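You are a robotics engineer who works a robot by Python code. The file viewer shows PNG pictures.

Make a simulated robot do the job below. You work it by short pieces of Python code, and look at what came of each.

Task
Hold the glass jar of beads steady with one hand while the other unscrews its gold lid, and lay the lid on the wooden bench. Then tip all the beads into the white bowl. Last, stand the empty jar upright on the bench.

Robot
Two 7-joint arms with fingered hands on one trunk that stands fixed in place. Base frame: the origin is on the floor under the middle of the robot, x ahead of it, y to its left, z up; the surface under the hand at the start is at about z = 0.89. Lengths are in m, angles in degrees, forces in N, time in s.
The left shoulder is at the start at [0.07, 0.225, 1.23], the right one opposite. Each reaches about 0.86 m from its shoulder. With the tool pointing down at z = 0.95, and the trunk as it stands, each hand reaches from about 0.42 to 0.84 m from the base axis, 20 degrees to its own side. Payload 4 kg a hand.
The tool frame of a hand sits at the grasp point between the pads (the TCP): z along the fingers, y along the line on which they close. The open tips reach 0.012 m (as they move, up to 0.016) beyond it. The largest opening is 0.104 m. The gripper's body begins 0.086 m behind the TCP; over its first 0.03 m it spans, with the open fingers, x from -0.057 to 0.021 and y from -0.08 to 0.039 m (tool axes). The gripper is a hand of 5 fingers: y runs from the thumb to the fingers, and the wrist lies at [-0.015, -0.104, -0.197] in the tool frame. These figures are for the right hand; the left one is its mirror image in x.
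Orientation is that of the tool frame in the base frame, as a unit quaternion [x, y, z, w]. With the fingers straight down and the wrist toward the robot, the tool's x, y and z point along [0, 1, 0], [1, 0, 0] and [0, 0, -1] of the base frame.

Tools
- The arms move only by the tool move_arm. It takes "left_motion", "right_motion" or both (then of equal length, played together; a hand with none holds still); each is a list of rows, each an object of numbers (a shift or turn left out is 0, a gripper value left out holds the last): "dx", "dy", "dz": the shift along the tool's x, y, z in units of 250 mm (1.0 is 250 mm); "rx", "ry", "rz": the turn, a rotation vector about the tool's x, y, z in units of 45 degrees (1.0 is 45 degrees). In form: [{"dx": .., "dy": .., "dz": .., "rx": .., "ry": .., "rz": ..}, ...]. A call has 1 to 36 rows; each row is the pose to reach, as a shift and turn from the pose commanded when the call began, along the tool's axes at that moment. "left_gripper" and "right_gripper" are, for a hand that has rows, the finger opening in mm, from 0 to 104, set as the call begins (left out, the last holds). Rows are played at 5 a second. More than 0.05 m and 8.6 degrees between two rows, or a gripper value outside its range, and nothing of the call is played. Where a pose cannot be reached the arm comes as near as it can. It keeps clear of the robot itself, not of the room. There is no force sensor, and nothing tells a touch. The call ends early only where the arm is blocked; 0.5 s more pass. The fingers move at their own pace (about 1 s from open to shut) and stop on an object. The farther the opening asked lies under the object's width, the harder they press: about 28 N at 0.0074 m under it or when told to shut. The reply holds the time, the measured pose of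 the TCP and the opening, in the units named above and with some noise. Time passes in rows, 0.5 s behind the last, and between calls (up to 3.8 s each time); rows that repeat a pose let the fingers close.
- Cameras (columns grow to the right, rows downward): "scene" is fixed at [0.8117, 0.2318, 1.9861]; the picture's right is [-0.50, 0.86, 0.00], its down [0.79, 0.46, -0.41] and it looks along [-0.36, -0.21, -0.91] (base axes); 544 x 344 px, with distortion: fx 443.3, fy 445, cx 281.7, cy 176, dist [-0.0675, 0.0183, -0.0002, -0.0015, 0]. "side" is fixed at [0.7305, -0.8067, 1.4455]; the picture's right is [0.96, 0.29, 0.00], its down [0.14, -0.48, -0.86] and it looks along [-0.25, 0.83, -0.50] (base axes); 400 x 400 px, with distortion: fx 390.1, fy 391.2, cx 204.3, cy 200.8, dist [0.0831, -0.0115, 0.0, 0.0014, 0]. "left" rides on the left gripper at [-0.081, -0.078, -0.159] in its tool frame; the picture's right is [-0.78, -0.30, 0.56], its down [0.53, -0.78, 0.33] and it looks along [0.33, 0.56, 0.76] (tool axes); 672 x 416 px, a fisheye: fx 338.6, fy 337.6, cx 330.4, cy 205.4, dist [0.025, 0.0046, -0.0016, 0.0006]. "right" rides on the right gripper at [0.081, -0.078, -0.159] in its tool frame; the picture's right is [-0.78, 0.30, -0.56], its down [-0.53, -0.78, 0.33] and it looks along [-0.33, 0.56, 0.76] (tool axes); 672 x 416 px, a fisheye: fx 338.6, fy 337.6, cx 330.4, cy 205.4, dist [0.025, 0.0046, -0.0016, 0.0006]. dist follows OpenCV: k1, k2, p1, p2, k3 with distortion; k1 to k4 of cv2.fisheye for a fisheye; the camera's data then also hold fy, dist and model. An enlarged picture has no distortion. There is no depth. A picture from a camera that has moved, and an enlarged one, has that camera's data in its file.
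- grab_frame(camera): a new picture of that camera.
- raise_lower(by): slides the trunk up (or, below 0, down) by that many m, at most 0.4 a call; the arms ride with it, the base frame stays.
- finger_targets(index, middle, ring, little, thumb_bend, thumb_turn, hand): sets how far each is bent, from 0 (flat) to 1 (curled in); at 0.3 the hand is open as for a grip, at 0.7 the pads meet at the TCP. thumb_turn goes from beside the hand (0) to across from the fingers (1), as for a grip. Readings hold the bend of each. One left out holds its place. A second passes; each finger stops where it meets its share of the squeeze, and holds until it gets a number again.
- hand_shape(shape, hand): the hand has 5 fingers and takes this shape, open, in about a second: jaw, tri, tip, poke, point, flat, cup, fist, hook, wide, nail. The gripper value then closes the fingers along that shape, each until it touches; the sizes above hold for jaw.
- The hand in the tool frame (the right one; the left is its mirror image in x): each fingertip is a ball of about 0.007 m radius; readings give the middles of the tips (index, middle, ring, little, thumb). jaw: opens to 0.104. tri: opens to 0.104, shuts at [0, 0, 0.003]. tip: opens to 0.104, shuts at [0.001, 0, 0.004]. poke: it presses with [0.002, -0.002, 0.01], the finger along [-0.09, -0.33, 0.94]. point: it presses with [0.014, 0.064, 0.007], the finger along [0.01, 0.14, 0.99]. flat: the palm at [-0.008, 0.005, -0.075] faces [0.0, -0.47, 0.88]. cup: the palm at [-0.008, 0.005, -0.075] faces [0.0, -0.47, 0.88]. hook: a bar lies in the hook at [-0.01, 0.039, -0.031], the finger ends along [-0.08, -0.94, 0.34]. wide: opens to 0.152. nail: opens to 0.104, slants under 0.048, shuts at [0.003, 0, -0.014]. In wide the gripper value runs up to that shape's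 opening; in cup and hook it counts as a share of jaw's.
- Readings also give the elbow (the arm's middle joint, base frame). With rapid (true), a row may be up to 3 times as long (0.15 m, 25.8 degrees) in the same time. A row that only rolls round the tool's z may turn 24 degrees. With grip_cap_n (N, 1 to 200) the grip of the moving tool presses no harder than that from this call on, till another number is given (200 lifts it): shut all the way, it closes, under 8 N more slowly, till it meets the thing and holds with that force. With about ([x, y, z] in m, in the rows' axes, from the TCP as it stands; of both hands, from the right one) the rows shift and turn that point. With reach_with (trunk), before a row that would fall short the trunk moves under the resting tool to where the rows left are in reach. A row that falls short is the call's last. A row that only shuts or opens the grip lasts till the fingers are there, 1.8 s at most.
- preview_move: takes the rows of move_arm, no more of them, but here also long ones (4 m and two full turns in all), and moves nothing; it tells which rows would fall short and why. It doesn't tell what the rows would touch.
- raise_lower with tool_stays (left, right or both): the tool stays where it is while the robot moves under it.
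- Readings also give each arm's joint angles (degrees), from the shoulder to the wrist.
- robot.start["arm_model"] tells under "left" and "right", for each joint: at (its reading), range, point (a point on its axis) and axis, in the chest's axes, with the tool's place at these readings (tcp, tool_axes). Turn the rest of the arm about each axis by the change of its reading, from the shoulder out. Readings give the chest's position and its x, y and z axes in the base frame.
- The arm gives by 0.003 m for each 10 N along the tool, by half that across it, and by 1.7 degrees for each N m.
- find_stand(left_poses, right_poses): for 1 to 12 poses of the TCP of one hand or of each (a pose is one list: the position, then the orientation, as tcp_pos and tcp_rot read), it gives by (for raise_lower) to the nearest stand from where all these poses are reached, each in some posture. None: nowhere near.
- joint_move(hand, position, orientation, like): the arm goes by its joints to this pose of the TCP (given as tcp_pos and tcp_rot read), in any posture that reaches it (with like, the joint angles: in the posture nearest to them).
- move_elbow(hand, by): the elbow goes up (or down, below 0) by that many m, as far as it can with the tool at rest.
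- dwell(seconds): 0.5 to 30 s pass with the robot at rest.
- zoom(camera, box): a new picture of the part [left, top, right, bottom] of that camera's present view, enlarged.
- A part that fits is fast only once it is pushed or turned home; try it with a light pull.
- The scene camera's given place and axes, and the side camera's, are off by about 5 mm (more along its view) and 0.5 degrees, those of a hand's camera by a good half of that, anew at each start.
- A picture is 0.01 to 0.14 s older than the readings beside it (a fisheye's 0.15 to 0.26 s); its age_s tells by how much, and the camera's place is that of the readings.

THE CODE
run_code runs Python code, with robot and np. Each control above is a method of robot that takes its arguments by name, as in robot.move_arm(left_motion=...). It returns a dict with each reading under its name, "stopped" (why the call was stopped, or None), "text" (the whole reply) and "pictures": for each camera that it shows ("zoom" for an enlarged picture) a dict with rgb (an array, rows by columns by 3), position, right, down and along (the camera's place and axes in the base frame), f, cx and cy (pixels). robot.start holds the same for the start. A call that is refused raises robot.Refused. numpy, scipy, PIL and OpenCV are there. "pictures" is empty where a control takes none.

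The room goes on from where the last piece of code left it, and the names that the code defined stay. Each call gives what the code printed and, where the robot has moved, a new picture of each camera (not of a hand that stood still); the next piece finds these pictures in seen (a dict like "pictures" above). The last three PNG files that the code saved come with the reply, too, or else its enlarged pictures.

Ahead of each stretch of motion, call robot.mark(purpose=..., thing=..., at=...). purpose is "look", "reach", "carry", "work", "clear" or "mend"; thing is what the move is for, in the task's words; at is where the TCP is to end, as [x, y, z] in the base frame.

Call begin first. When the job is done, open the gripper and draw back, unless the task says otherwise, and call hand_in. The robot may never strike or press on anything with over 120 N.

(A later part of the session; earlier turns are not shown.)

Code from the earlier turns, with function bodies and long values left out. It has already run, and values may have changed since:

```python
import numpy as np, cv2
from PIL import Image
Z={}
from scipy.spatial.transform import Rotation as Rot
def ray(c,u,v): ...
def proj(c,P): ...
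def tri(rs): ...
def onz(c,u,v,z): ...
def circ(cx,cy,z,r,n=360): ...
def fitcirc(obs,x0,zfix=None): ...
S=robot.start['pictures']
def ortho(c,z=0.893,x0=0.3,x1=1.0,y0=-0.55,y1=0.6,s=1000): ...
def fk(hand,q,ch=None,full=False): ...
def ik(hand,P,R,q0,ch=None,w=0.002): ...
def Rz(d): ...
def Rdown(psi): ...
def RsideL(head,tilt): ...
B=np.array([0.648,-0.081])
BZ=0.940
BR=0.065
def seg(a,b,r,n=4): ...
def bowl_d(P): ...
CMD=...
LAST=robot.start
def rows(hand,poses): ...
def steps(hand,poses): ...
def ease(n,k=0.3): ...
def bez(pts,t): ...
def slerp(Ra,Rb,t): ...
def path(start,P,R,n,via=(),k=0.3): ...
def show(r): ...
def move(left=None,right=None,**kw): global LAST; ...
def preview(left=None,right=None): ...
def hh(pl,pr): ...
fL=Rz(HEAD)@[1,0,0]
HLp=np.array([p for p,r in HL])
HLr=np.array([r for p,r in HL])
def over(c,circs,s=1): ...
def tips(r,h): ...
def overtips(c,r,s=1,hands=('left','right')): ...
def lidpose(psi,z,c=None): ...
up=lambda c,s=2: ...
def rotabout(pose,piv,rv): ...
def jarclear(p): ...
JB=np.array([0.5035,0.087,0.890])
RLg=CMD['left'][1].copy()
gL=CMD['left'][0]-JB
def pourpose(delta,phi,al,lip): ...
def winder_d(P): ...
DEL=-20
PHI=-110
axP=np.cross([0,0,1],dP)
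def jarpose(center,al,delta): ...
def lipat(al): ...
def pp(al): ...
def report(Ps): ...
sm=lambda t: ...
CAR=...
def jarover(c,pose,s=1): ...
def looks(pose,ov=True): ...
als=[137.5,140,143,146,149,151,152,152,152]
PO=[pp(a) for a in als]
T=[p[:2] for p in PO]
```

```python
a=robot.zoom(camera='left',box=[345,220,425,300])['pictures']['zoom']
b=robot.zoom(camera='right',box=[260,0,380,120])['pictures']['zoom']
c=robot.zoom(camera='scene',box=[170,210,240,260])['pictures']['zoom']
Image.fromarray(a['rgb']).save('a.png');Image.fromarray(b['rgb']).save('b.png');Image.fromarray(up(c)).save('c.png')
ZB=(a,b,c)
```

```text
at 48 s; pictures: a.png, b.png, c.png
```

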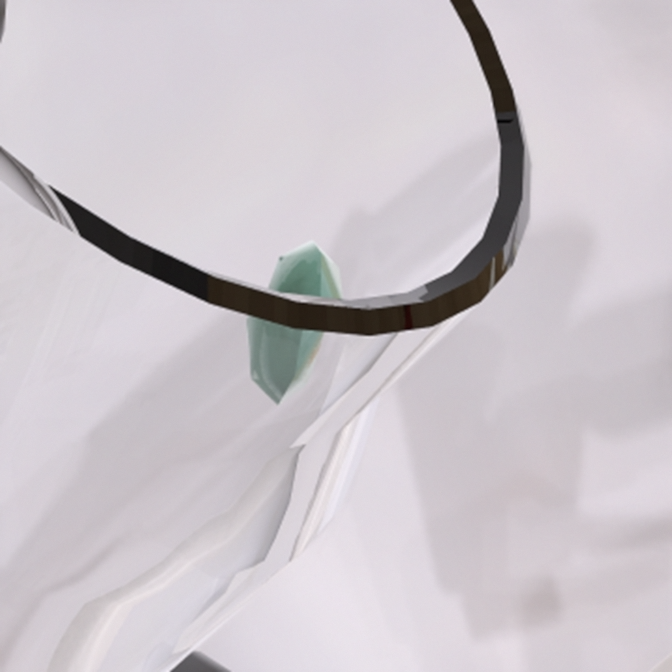

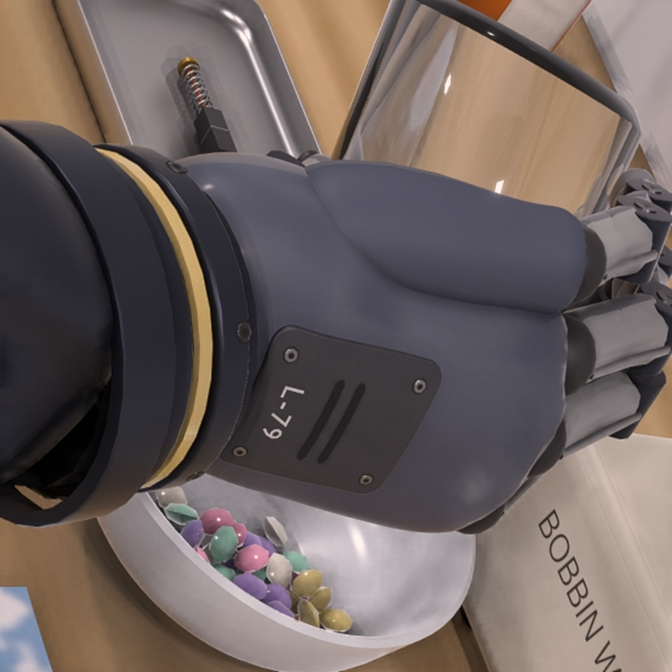

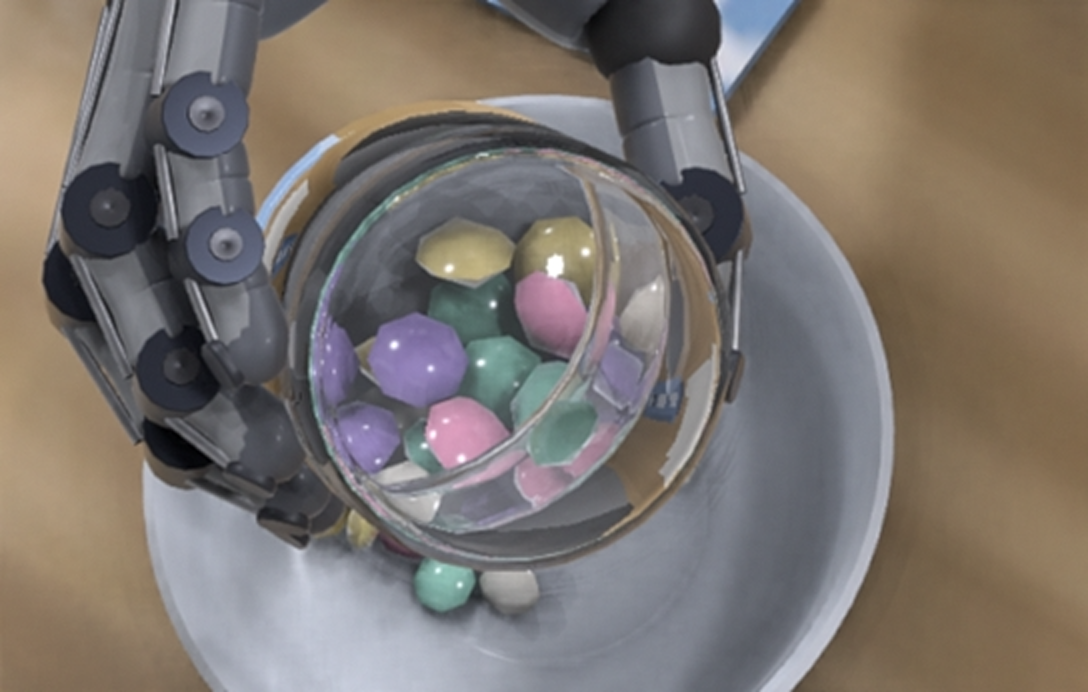

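```python
def pp2(al,z,back,yaw=0):
    phi=PHI+yaw;d=np.array([np.cos(np.radians(phi)),np.sin(np.radians(phi)),0])
    return pourpose(DEL+yaw,phi,al,np.r_[B,z]-d*back)
for yaw in (0,-12):
    q=LAST['left_joint angles']
    Ps=[pp2(152+23*t,lipat(152)[2]+(1.012-lipat(152)[2])*t,0.012+0.002*t,yaw*t) for t in np.linspace(0.2,1,5)]
    report(Ps)
    for p in Ps:
        q,e,a=ik('left',p[0],p[1],q,np.array(LAST['chest position']));print(np.round(q),round(e,4),round(a,1))
    preview(left=[p[:2] for p in Ps])
```

```text
[ 0.655 -0.07   1.018] al 157 hand-bowl 0.058 jar-bowl 0.053 hand-table 0.018 jar-table 0.081 winder 0.048 hands 0.097
[ 0.653 -0.073  1.029] al 161 hand-bowl 0.066 jar-bowl 0.059 hand-table 0.018 jar-table 0.091 winder 0.056 hands 0.094
[ 0.652 -0.076  1.039] al 166 hand-bowl 0.066 jar-bowl 0.066 hand-table 0.018 jar-table 0.101 winder 0.064 hands 0.092
[ 0.651 -0.079  1.048] al 170 hand-bowl 0.063 jar-bowl 0.073 hand-table 0.019 jar-table 0.112 winder 0.071 hands 0.090
[ 0.65  -0.083  1.057] al 175 hand-bowl 0.059 jar-bowl 0.080 hand-table 0.020 jar-table 0.122 winder 0.076 hands 0.089
[ 62. -12. -91.  60. -28. -89.  16.] 0.0 0.0
[ 60. -13. -88.  59. -34. -88.  11.] 0.0 0.0
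[ 58. -14. -86.  58. -39. -87.   7.] 0.0 0.0
[ 57. -14. -85.  58. -43. -86.   3.] 0.0 0.0
[ 57. -15. -84.  57. -47. -85.  -1.] 0.0 0.0
L steps (np.float64(0.011), np.float64(4.6))
every row is in reach
left fingertips at the last pose, as now bent (base frame): [[0.678, -0.1, 1.052], [0.677, -0.105, 1.069], [0.674, -0.113, 1.085], [0.663, -0.123, 1.096], [0.627, -0.061, 1.054]]
[ 0.655 -0.07   1.018] al 157 hand-bowl 0.058 jar-bowl 0.053 hand-table 0.018 jar-table 0.081 winder 0.048 hands 0.105
[ 0.654 -0.074  1.029] al 161 hand-bowl 0.066 jar-bowl 0.059 hand-table 0.018 jar-table 0.091 winder 0.057 hands 0.109
[ 0.653 -0.077  1.039] al 166 hand-bowl 0.066 jar-bowl 0.066 hand-table 0.018 jar-table 0.101 winder 0.065 hands 0.112
[ 0.651 -0.08   1.048] al 170 hand-bowl 0.063 jar-bowl 0.073 hand-table 0.019 jar-table 0.112 winder 0.074 hands 0.116
[ 0.65  -0.083  1.057] al 175 hand-bowl 0.059 jar-bowl 0.080 hand-table 0.020 jar-table 0.122 winder 0.083 hands 0.113
[ 62. -10. -91.  63. -28. -88.  16.] 0.0 0.0
[ 60.  -9. -89.  65. -34. -85.  11.] 0.0 0.0
[ 58.  -8. -87.  67. -39. -83.   6.] 0.0 0.0
[ 57.  -7. -86.  69. -43. -80.   2.] 0.0 0.0
[ 56.  -5. -86.  71. -47. -77.  -1.] 0.0 0.0
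L steps (np.float64(0.0111), np.float64(5.2))
every row is in reach
left fingertips at the last pose, as now bent (base frame): [[0.674, -0.106, 1.053], [0.672, -0.11, 1.069], [0.667, -0.118, 1.085], [0.654, -0.125, 1.096], [0.632, -0.057, 1.054]]
at 48 s; pictures: scene, side
```

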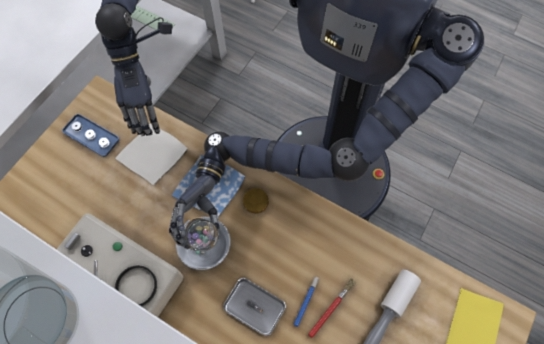

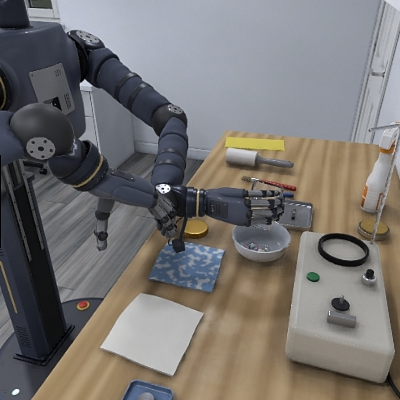

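```python
PO=[pp2(152+23*t,lipat(152)[2]+(1.012-lipat(152)[2])*t,0.012-0.005*t,-6*t) for t in ease(8)]
PO+=[PO[-1]]
T=[p[:2] for p in PO]
robot.mark(purpose='work',thing='last bead into the white bowl',at=[float(v) for v in T[-1][0]])
r=move(left=T)
_=looks(PO[-1],False)
```

```text
left pos [ 0.647 -0.09   1.056] err mm [ 0.2 -0.7 -1.6] rot err [0.1 0.1 0.2] gap 0.0492 q [62.5, -11.0, -94.7, 63.4, -37.0, -86.6, 3.5] elbow [0.3515, 0.1443, 1.0877]
   tips [[-0.0061, 0.0325, 0.0041], [0.011, 0.0349, 0.004], [0.0273, 0.0385, -0.0004], [0.0429, 0.0362, -0.0127], [-0.003, -0.032, 0.0019]] bend [0.5, 0.48, 0.47, 0.5, 0.54, 0.99]
right pos [ 0.469 -0.329  1.071] err mm [-0.7  0.6  1.4] rot err [ 0.1 -0.  -0. ] gap 0.0872 q [90.0, 83.3, -84.7, 113.0, 102.7, -59.2, -17.6] elbow [0.1263, -0.5507, 1.2442]
   tips [[0.0057, 0.0516, 0.0031], [-0.0109, 0.0507, 0.0033], [-0.028, 0.0514, 0.0002], [-0.0424, 0.0512, -0.0155], [0.0, -0.0514, 0.0031]] bend [0.36, 0.37, 0.36, 0.37, 0.37, 0.98]
stopped None clock 50.1 chest [-0.0009, 0.0002, 1.2393]
at 50 s; pictures: scene, left, side, a.png, b.png, c.png
```

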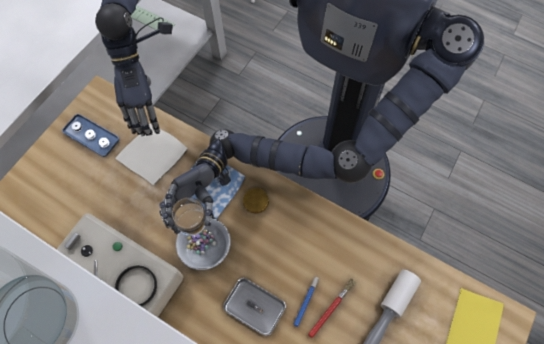

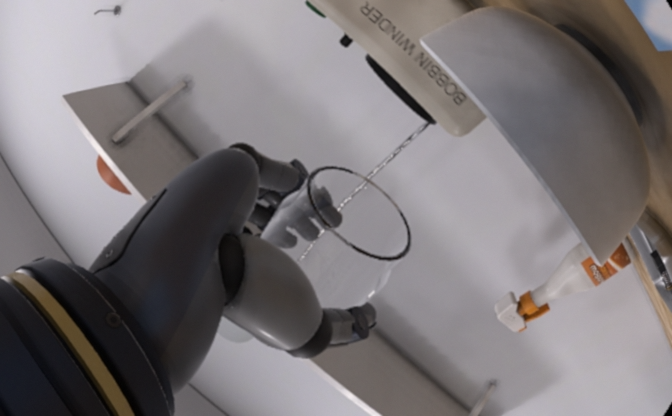

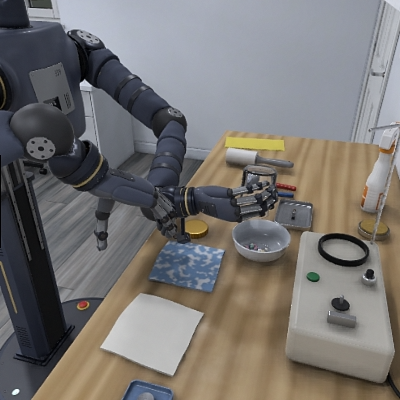

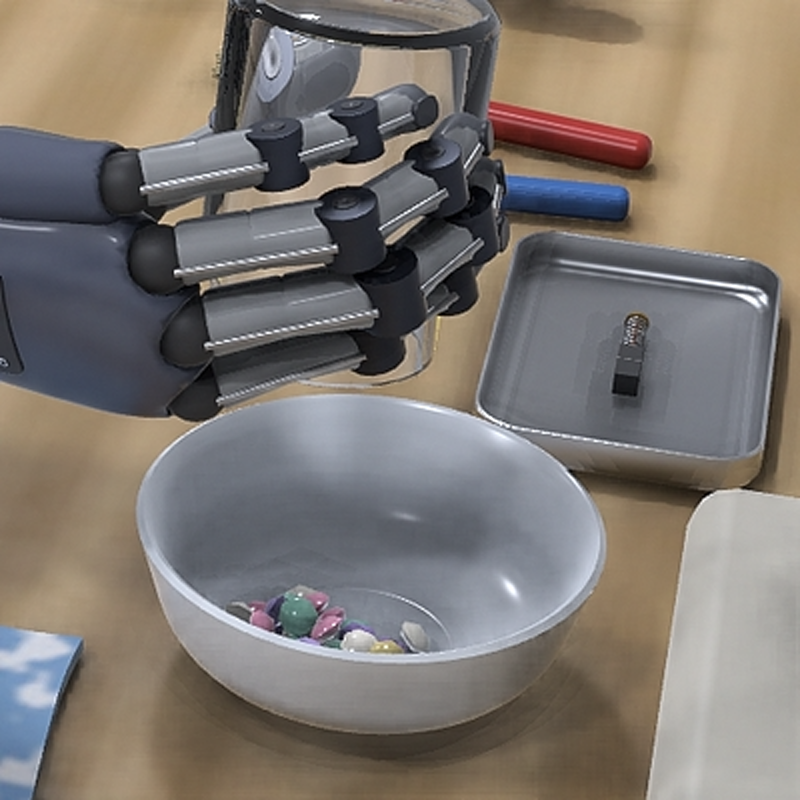

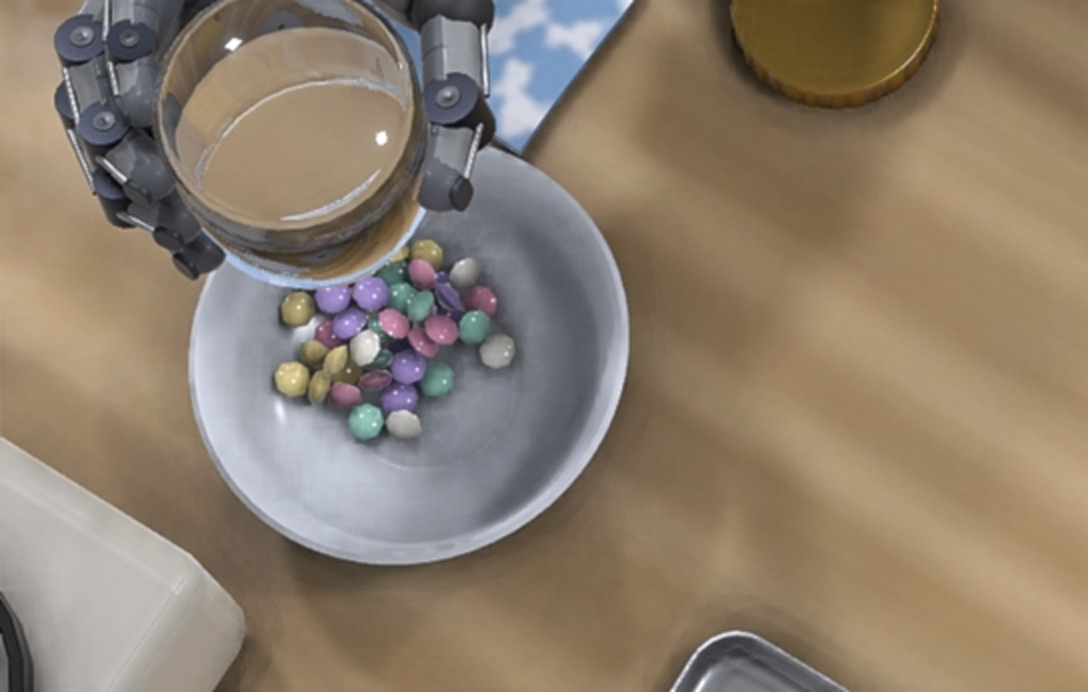

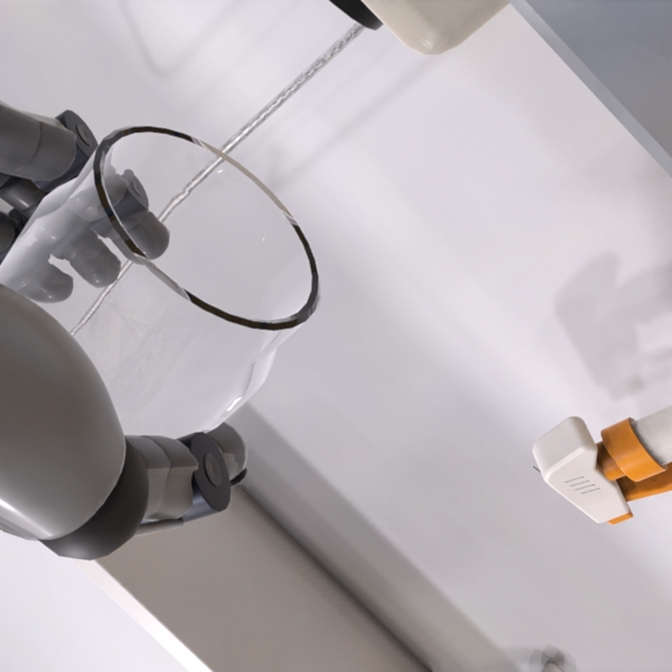

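```python
_,_,b,Rj1=PO[-1];C1=b+Rj1@[0,0,0.047];C0=JB+[0,0,0.047+0.012]
def backpose(t):
    al=175*(1-min(1,t/0.93));yaw=-6*(1-t);dl=DEL*(1-sm(t))
    Rj=Rz(yaw)@Rot.from_rotvec(axP*np.radians(al)).as_matrix()@Rz(dl)
    c=bez([C1,C1+[0,0.06,0.0],C0+[0.04,-0.02,0.11],C0],t);base=c-Rj@[0,0,0.047]
    return base+Rj@gL,Rj@RLg,base,Rj
BK=[backpose(t) for t in ease(29,0.14)]
print(np.linalg.norm(backpose(0)[0]-CMD['left'][0]),np.degrees(Rot.from_matrix(backpose(0)[1].T@CMD['left'][1]).magnitude()))
report(BK[::2]);T=[p[:2] for p in BK];st=steps('left',T);print(st)
pv=robot.preview_move(left_motion=rows('left',T))['text'];print(pv)
if 'every row' in pv and st[1]<8.6:
    robot.mark(purpose='carry',thing='empty jar',at=[float(v) for v in JB+gL])
    r=move(left=T)
    Z['s20']=robot.zoom(camera='side',box=[180,160,250,230])['pictures']['zoom']
    Z['c20']=robot.zoom(camera='scene',box=[260,195,330,255])['pictures']['zoom']
    Z['l20']=robot.zoom(camera='left',box=[270,140,470,340])['pictures']['zoom']
    Image.fromarray(np.hstack([up(Z['s9']),up(Z['s20'])])).save('a.png')
    Image.fromarray(np.hstack([up(Z['c11'],1.5),up(Z['c20'],1.5)])).save('b.png')
    Image.fromarray(np.hstack([Z['l11']['rgb'],Z['l20']['rgb']])).save('c.png')
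```

```text
0.0 7.41003585796724e-15
[ 0.647 -0.088  1.057] al 174 hand-bowl 0.065 jar-bowl 0.079 hand-table 0.021 jar-table 0.122 winder 0.083 hands 0.100
[ 0.646 -0.081  1.056] al 167 hand-bowl 0.074 jar-bowl 0.079 hand-table 0.034 jar-table 0.119 winder 0.083 hands 0.099
[ 0.642 -0.068  1.053] al 153 hand-bowl 0.093 jar-bowl 0.076 hand-table 0.062 jar-table 0.116 winder 0.085 hands 0.109
[ 0.635 -0.053  1.05 ] al 138 hand-bowl 0.090 jar-bowl 0.072 hand-table 0.095 jar-table 0.115 winder 0.090 hands 0.131
[ 0.625 -0.038  1.048] al 122 hand-bowl 0.084 jar-bowl 0.071 hand-table 0.129 jar-table 0.118 winder 0.098 hands 0.137
[ 0.613 -0.023  1.044] al 107 hand-bowl 0.082 jar-bowl 0.073 hand-table 0.124 jar-table 0.123 winder 0.110 hands 0.154
[ 0.6   -0.008  1.04 ] al 92 hand-bowl 0.084 jar-bowl 0.078 hand-table 0.117 jar-table 0.126 winder 0.125 hands 0.183
[0.585 0.007 1.035] al 77 hand-bowl 0.090 jar-bowl 0.082 hand-table 0.110 jar-table 0.112 winder 0.142 hands 0.219
[0.57  0.022 1.028] al 62 hand-bowl 0.099 jar-bowl 0.085 hand-table 0.104 jar-table 0.097 winder 0.159 hands 0.258
[0.556 0.035 1.019] al 47 hand-bowl 0.103 jar-bowl 0.090 hand-table 0.098 jar-table 0.081 winder 0.176 hands 0.298
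[0.541 0.048 1.008] al 32 hand-bowl 0.106 jar-bowl 0.096 hand-table 0.091 jar-table 0.065 winder 0.193 hands 0.320
[0.528 0.06  0.994] al 17 hand-bowl 0.110 jar-bowl 0.103 hand-table 0.074 jar-table 0.050 winder 0.209 hands 0.329
[0.516 0.069 0.976] al 2 hand-bowl 0.115 jar-bowl 0.112 hand-table 0.042 jar-table 0.035 winder 0.224 hands 0.339
[0.508 0.074 0.958] al 0 hand-bowl 0.119 jar-bowl 0.120 hand-table 0.024 jar-table 0.018 winder 0.233 hands 0.350
[0.506 0.076 0.952] al 0 hand-bowl 0.120 jar-bowl 0.123 hand-table 0.017 jar-table 0.012 winder 0.236 hands 0.354
(np.float64(0.012), np.float64(7.7))
every row is in reach
left fingertips at the last pose, as now bent (base frame): [[0.539, 0.081, 0.957], [0.539, 0.087, 0.941], [0.539, 0.097, 0.926], [0.532, 0.111, 0.916], [0.477, 0.061, 0.953]]
left pos [0.506 0.075 0.952] err mm [ 0.5 -0.9 -0.2] rot err [-0.   0.1  0.3] gap 0.0489 q [-1.9, 28.7, -22.7, 118.4, 22.8, -27.3, 80.7] elbow [0.0793, 0.375, 0.9456]
   tips [[-0.0061, 0.0325, 0.0041], [0.011, 0.0349, 0.004], [0.0273, 0.0385, -0.0004], [0.0429, 0.0362, -0.0127], [-0.0021, -0.0323, 0.0022]] bend [0.5, 0.48, 0.47, 0.5, 0.54, 0.99]
right pos [ 0.469 -0.329  1.071] err mm [-0.8  0.8  1.5] rot err [ 0.1 -0.  -0. ] gap 0.0872 q [90.1, 83.3, -84.6, 113.0, 102.7, -59.3, -17.6] elbow [0.1263, -0.5507, 1.2442]
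   tips [[0.0057, 0.0516, 0.0031], [-0.0109, 0.0507, 0.0033], [-0.028, 0.0514, 0.0002], [-0.0424, 0.0512, -0.0155], [0.0, -0.0514, 0.0031]] bend [0.36, 0.37, 0.36, 0.37, 0.37, 0.98]
stopped None clock 56.1 chest [-0.001, 0.0004, 1.239]
at 56 s; pictures: scene, left, side, a.png, b.png, c.png
```

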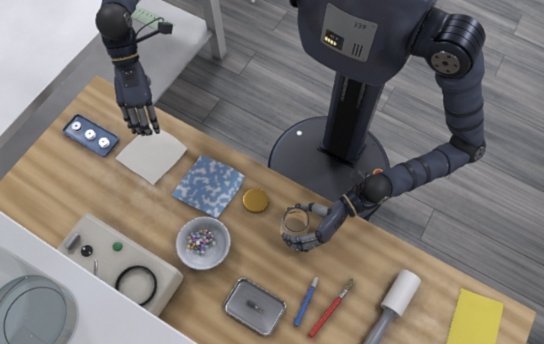

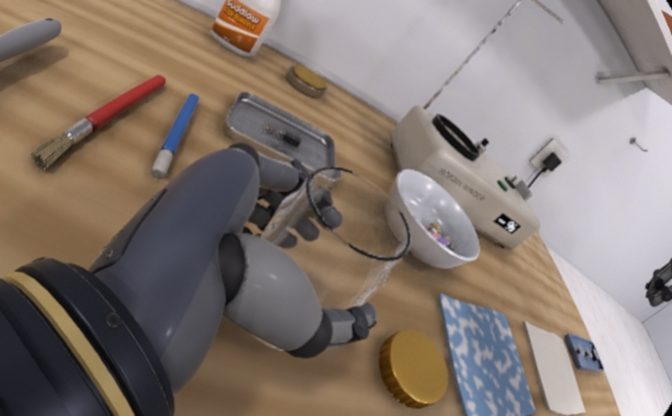

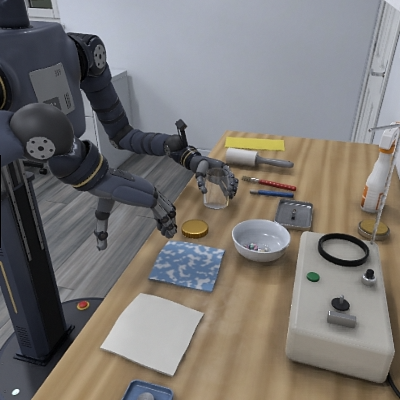

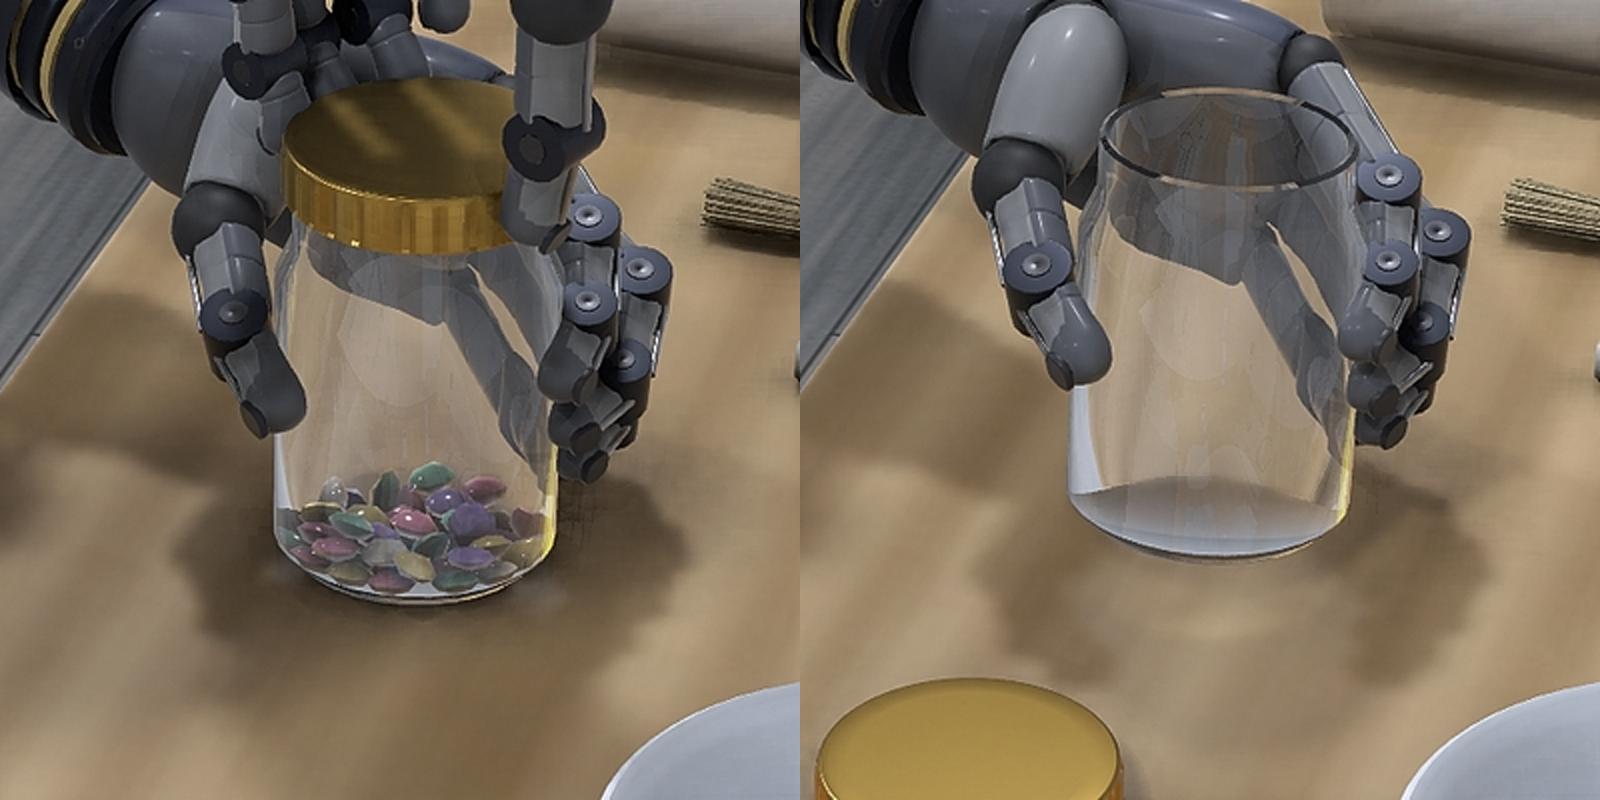

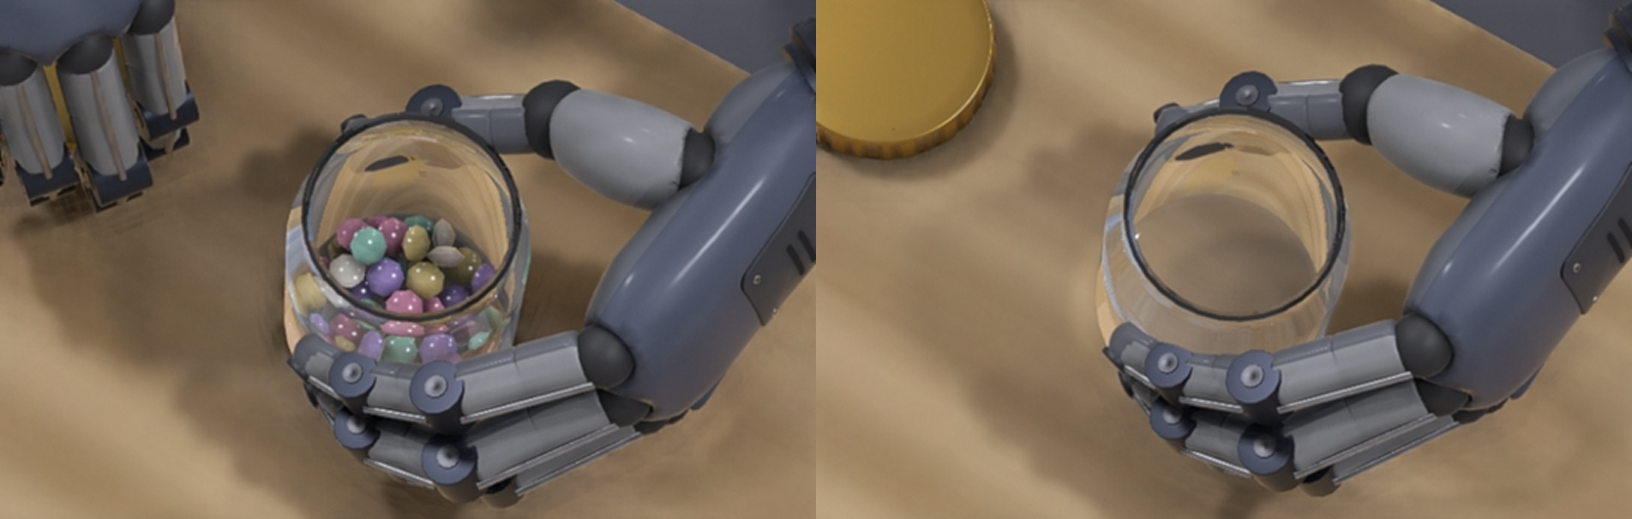

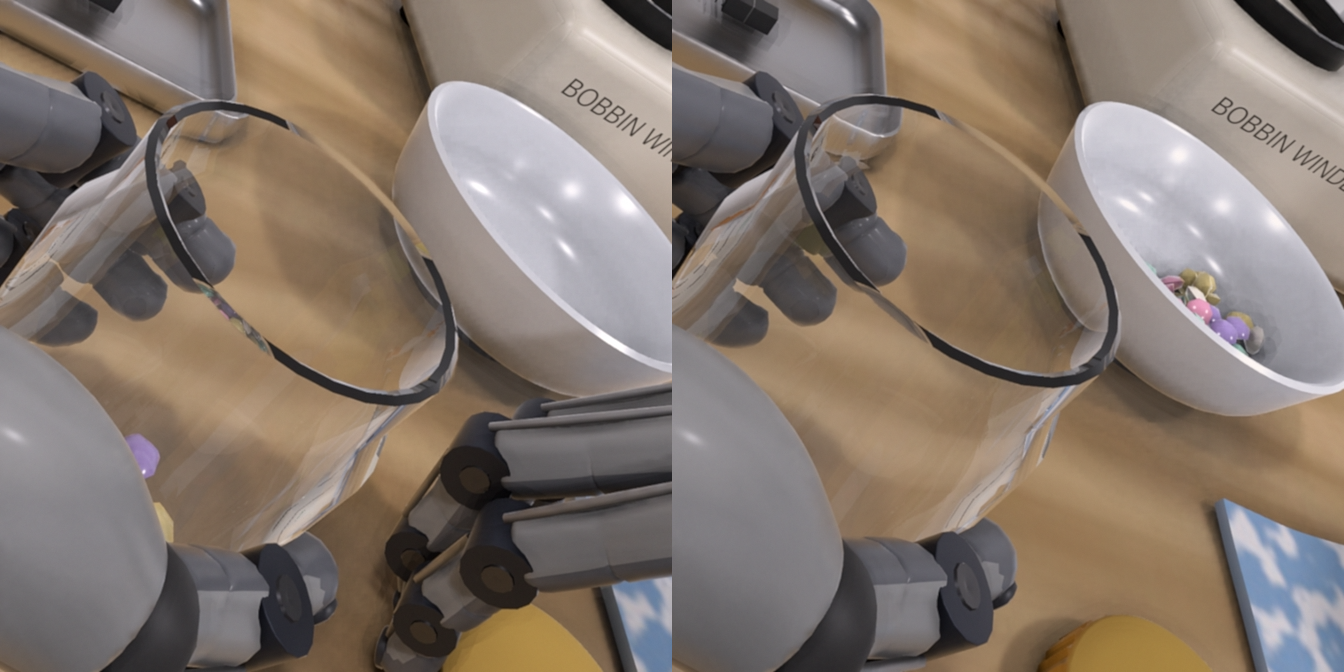

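```python
piv=JB+[0,0,0.011];st0=CMD['left']
T=[]
for t in (0.3,0.65,0.9,1.0):
    P,R=rotabout(st0,piv,np.array([2.2,-1.2,0])*min(1,t*1.3));T.append((P+[0,0,-0.0115*t],R))
print(((T[-1][0]+HLp@T[-1][1].T)[:,2]-HLr).min())
robot.mark(purpose='carry',thing='empty jar',at=[float(v) for v in T[-1][0]])
r=move(left=T)
Z['s21']=robot.zoom(camera='side',box=[180,160,250,230])['pictures']['zoom']
Image.fromarray(np.hstack([up(Z['s9']),up(Z['s21'])])).save('a.png')
```

```text
0.8973630233923074
left pos [0.505 0.072 0.94 ] err mm [-0.1 -1.6 -0.4] rot err [-0.3 -0.1  0.1] gap 0.0489 q [-2.7, 27.8, -23.3, 117.2, 20.6, -25.6, 79.1] elbow [0.0734, 0.3737, 0.9447]
   tips [[-0.0061, 0.0325, 0.0041], [0.011, 0.0349, 0.004], [0.0273, 0.0385, -0.0004], [0.0429, 0.0362, -0.0127], [-0.0021, -0.0323, 0.0022]] bend [0.5, 0.48, 0.47, 0.5, 0.54, 0.99]
right pos [ 0.469 -0.329  1.072] err mm [-0.9  0.7  1.6] rot err [ 0.1 -0.  -0. ] gap 0.0872 q [90.1, 83.3, -84.6, 113.0, 102.7, -59.3, -17.6] elbow [0.1263, -0.5507, 1.2442]
   tips [[0.0057, 0.0516, 0.0031], [-0.0109, 0.0507, 0.0033], [-0.028, 0.0514, 0.0002], [-0.0424, 0.0512, -0.0155], [0.0, -0.0514, 0.0031]] bend [0.36, 0.37, 0.36, 0.37, 0.37, 0.98]
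stopped None clock 57.2 chest [-0.0011, 0.0003, 1.239]
at 57 s; pictures: scene, left, side, a.png
```

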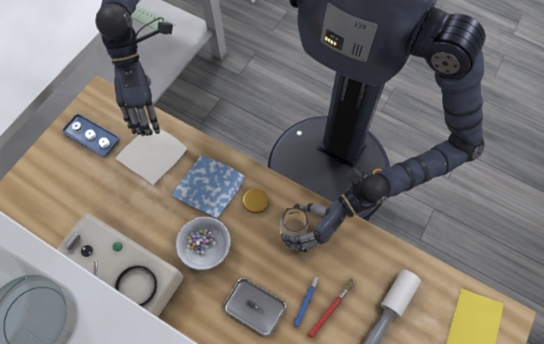

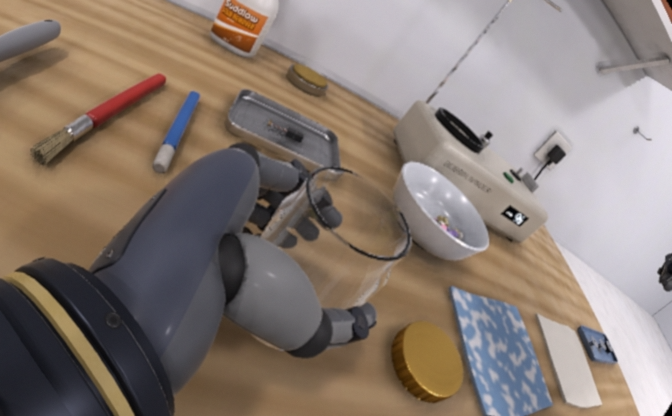

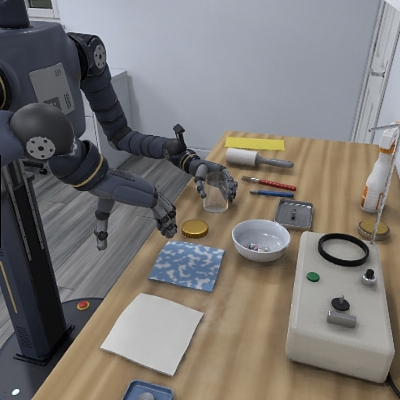

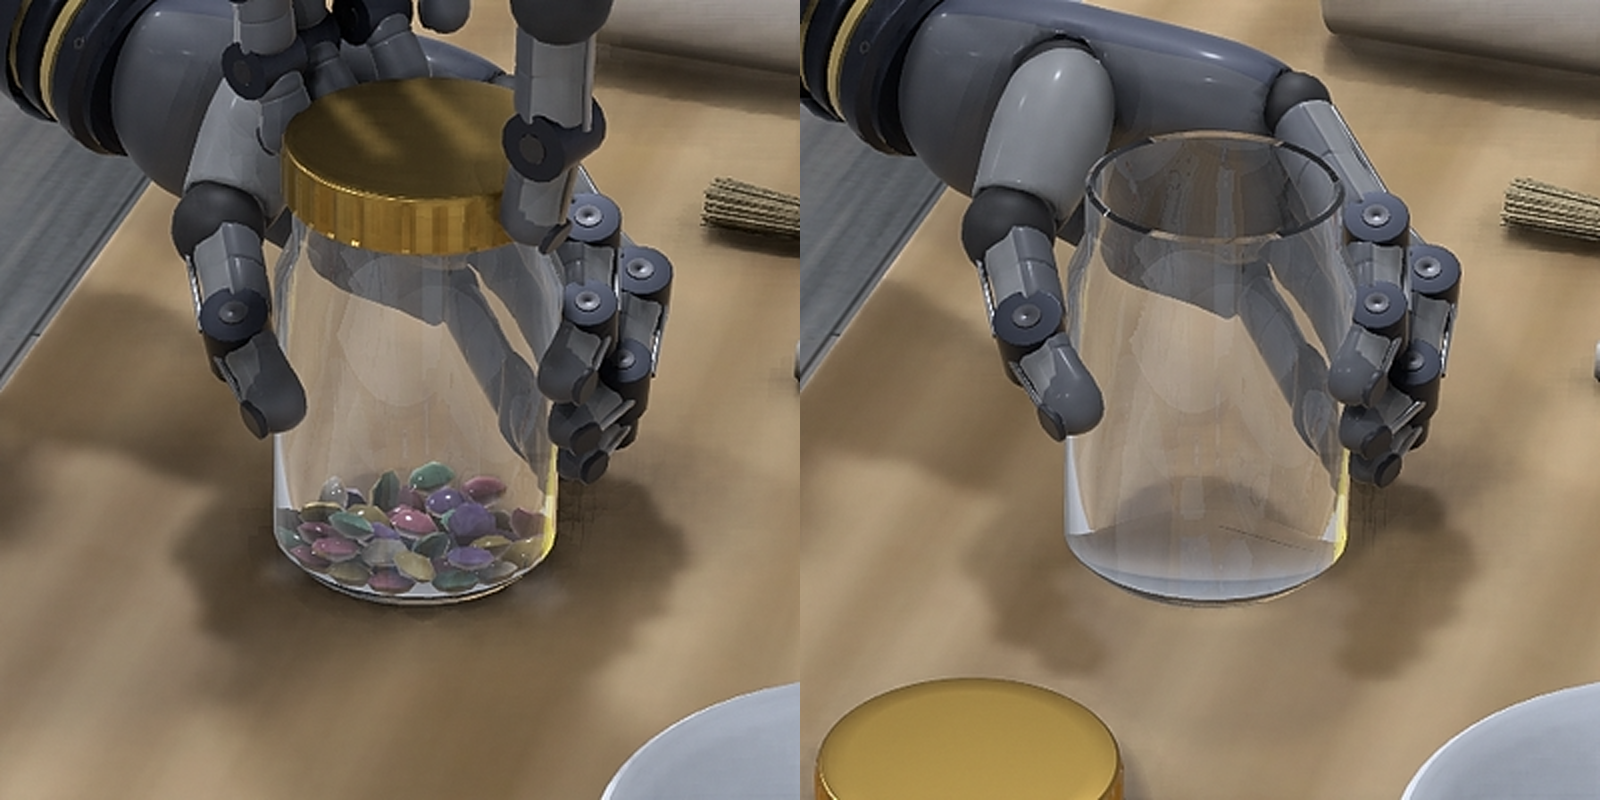

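```python
P0,R0_=CMD['left']
Pend=P0-0.15*fL+[0,0,0.13]
robot.mark(purpose='clear',thing='empty jar',at=[float(v) for v in Pend])
r=move(left=[(P0+[0,0,-0.0008],R0_)]*4,left_gripper=104)
if r['left_finger_gap']>0.092:
    T=path(CMD['left'],Pend,R0_,11,via=[P0-0.11*fL+[0,0,0.03]],k=0.35)
    print(steps('left',T))
    r=move(left=T)
a=robot.zoom(camera='side',box=[165,160,305,280])['pictures']['zoom']
b=robot.zoom(camera='scene',box=[150,165,340,300])['pictures']['zoom']
c=robot.zoom(camera='scene',box=[165,212,245,276])['pictures']['zoom']
Image.fromarray(up(a,2.5)).save('a.png');Image.fromarray(up(b)).save('b.png');Image.fromarray(up(c)).save('c.png')
```

```text
left pos [0.506 0.072 0.939] err mm [ 1.  -1.9 -0.8] rot err [-0.2 -0.   0.2] gap 0.103 q [-2.7, 27.8, -23.3, 117.2, 20.6, -25.7, 79.2] elbow [0.0753, 0.3714, 0.9425]
   tips [[-0.006, 0.0568, 0.0027], [0.0113, 0.0581, 0.0036], [0.028, 0.0605, 0.0022], [0.0423, 0.0566, -0.0192], [0.0, -0.0592, 0.0016]] bend [0.31, 0.3, 0.3, 0.31, 0.33, 0.97]
right pos [ 0.469 -0.329  1.072] err mm [-0.9  0.8  1.6] rot err [ 0.1 -0.  -0. ] gap 0.0872 q [90.1, 83.3, -84.6, 113.0, 102.7, -59.3, -17.6] elbow [0.1263, -0.5507, 1.2442]
   tips [[0.0057, 0.0516, 0.0031], [-0.0109, 0.0507, 0.0033], [-0.028, 0.0514, 0.0002], [-0.0424, 0.0512, -0.0155], [0.0, -0.0514, 0.0031]] bend [0.36, 0.37, 0.36, 0.37, 0.37, 0.98]
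stopped None clock 59.1 chest [-0.0012, 0.0004, 1.239]
(np.float64(0.0284), 0)
left pos [0.454 0.214 1.07 ] err mm [-0.1 -0.5  0. ] rot err [-0.2 -0.   0.2] gap 0.103 q [-26.0, 64.5, 10.1, 135.2, 44.6, -18.9, 92.2] elbow [0.0256, 0.5234, 1.1066]
   tips [[-0.006, 0.0568, 0.0027], [0.0113, 0.0581, 0.0036], [0.028, 0.0605, 0.0022], [0.0423, 0.0566, -0.0192], [0.0, -0.0592, 0.0016]] bend [0.31, 0.3, 0.3, 0.31, 0.33, 0.97]
right pos [ 0.469 -0.329  1.072] err mm [-1.   0.8  1.6] rot err [ 0.1 -0.  -0. ] gap 0.0872 q [90.0, 83.3, -84.6, 113.0, 102.7, -59.3, -17.6] elbow [0.1263, -0.5507, 1.2442]
   tips [[0.0057, 0.0516, 0.0031], [-0.0109, 0.0507, 0.0033], [-0.028, 0.0514, 0.0002], [-0.0424, 0.0512, -0.0155], [0.0, -0.0514, 0.0031]] bend [0.36, 0.37, 0.36, 0.37, 0.37, 0.98]
stopped None clock 61.6 chest [-0.0012, 0.0004, 1.239]
at 62 s; pictures: scene, left, side, a.png, b.png, c.png
```

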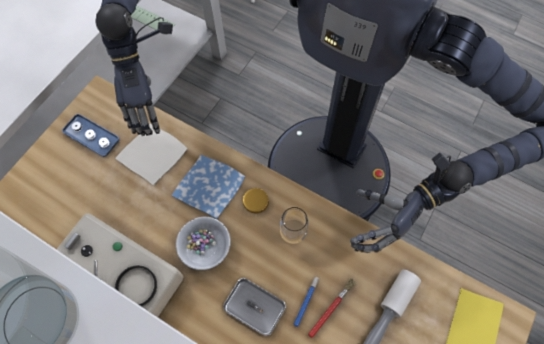

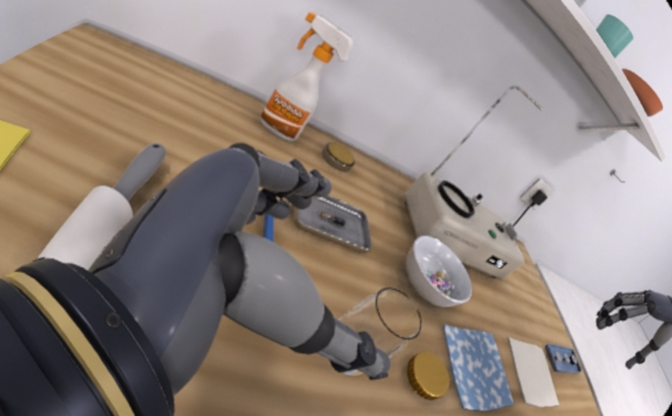

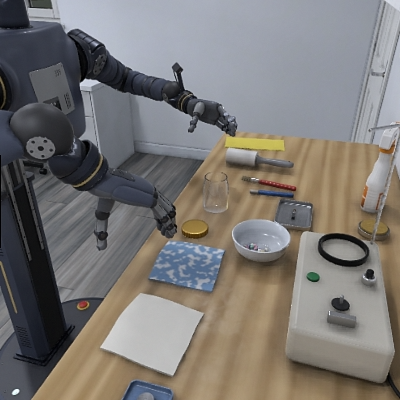

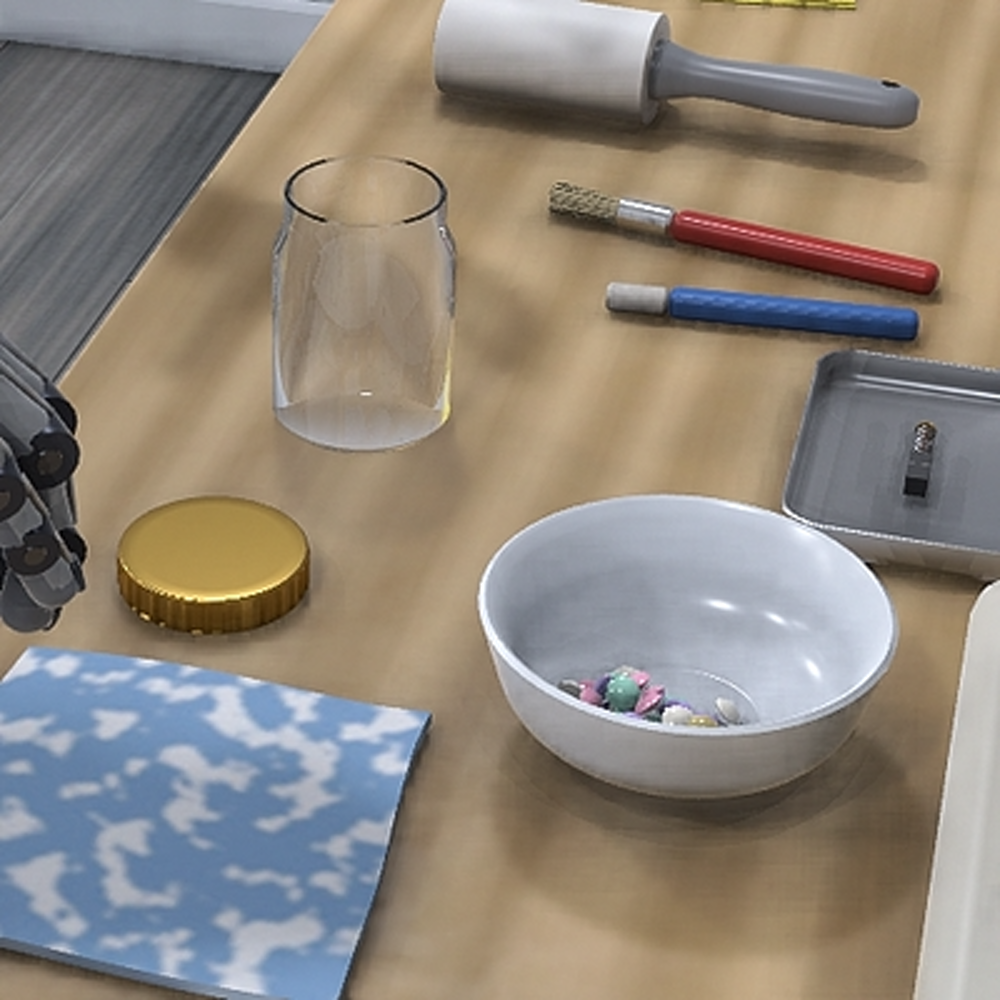

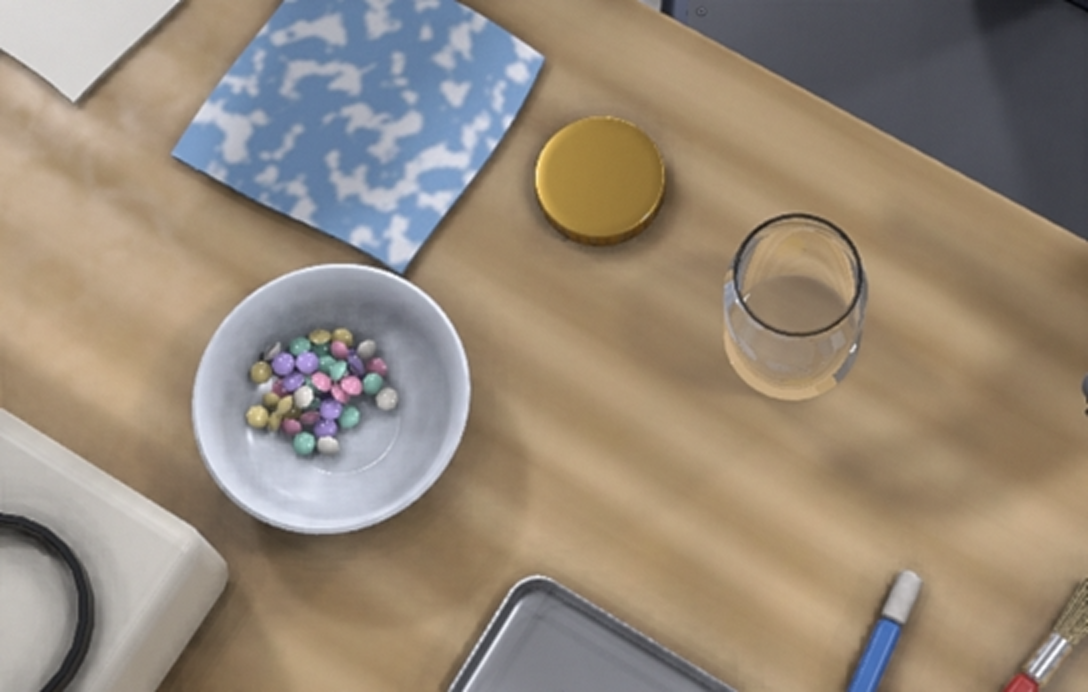

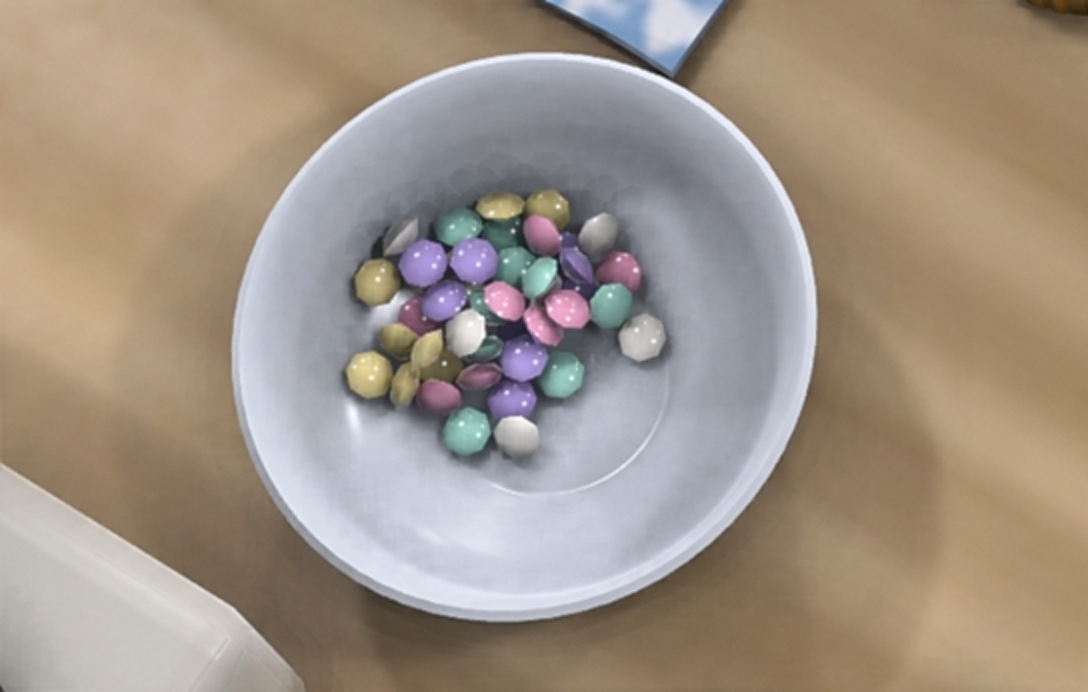

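```python
out=[]
for cam in ('scene','side'):
    n=robot.grab_frame(camera=cam)['pictures'][cam]['rgb'].astype(float);o=S[cam]['rgb'].astype(float)
    n*=np.median(o,axis=(0,1))/np.median(n,axis=(0,1))
    d=np.clip(np.abs(cv2.GaussianBlur(n,(3,3),0)-cv2.GaussianBlur(o,(3,3),0)).max(2)*4,0,255).astype(np.uint8)
    Image.fromarray(cv2.resize(d,None,fx=2,fy=2)).save(cam+'_d.png')
Image.fromarray(robot.zoom(camera='right',box=[130,0,400,230])['pictures']['zoom']['rgb']).save('r.png')
```

```text
at 62 s; pictures: scene_d.png, side_d.png, r.png
```

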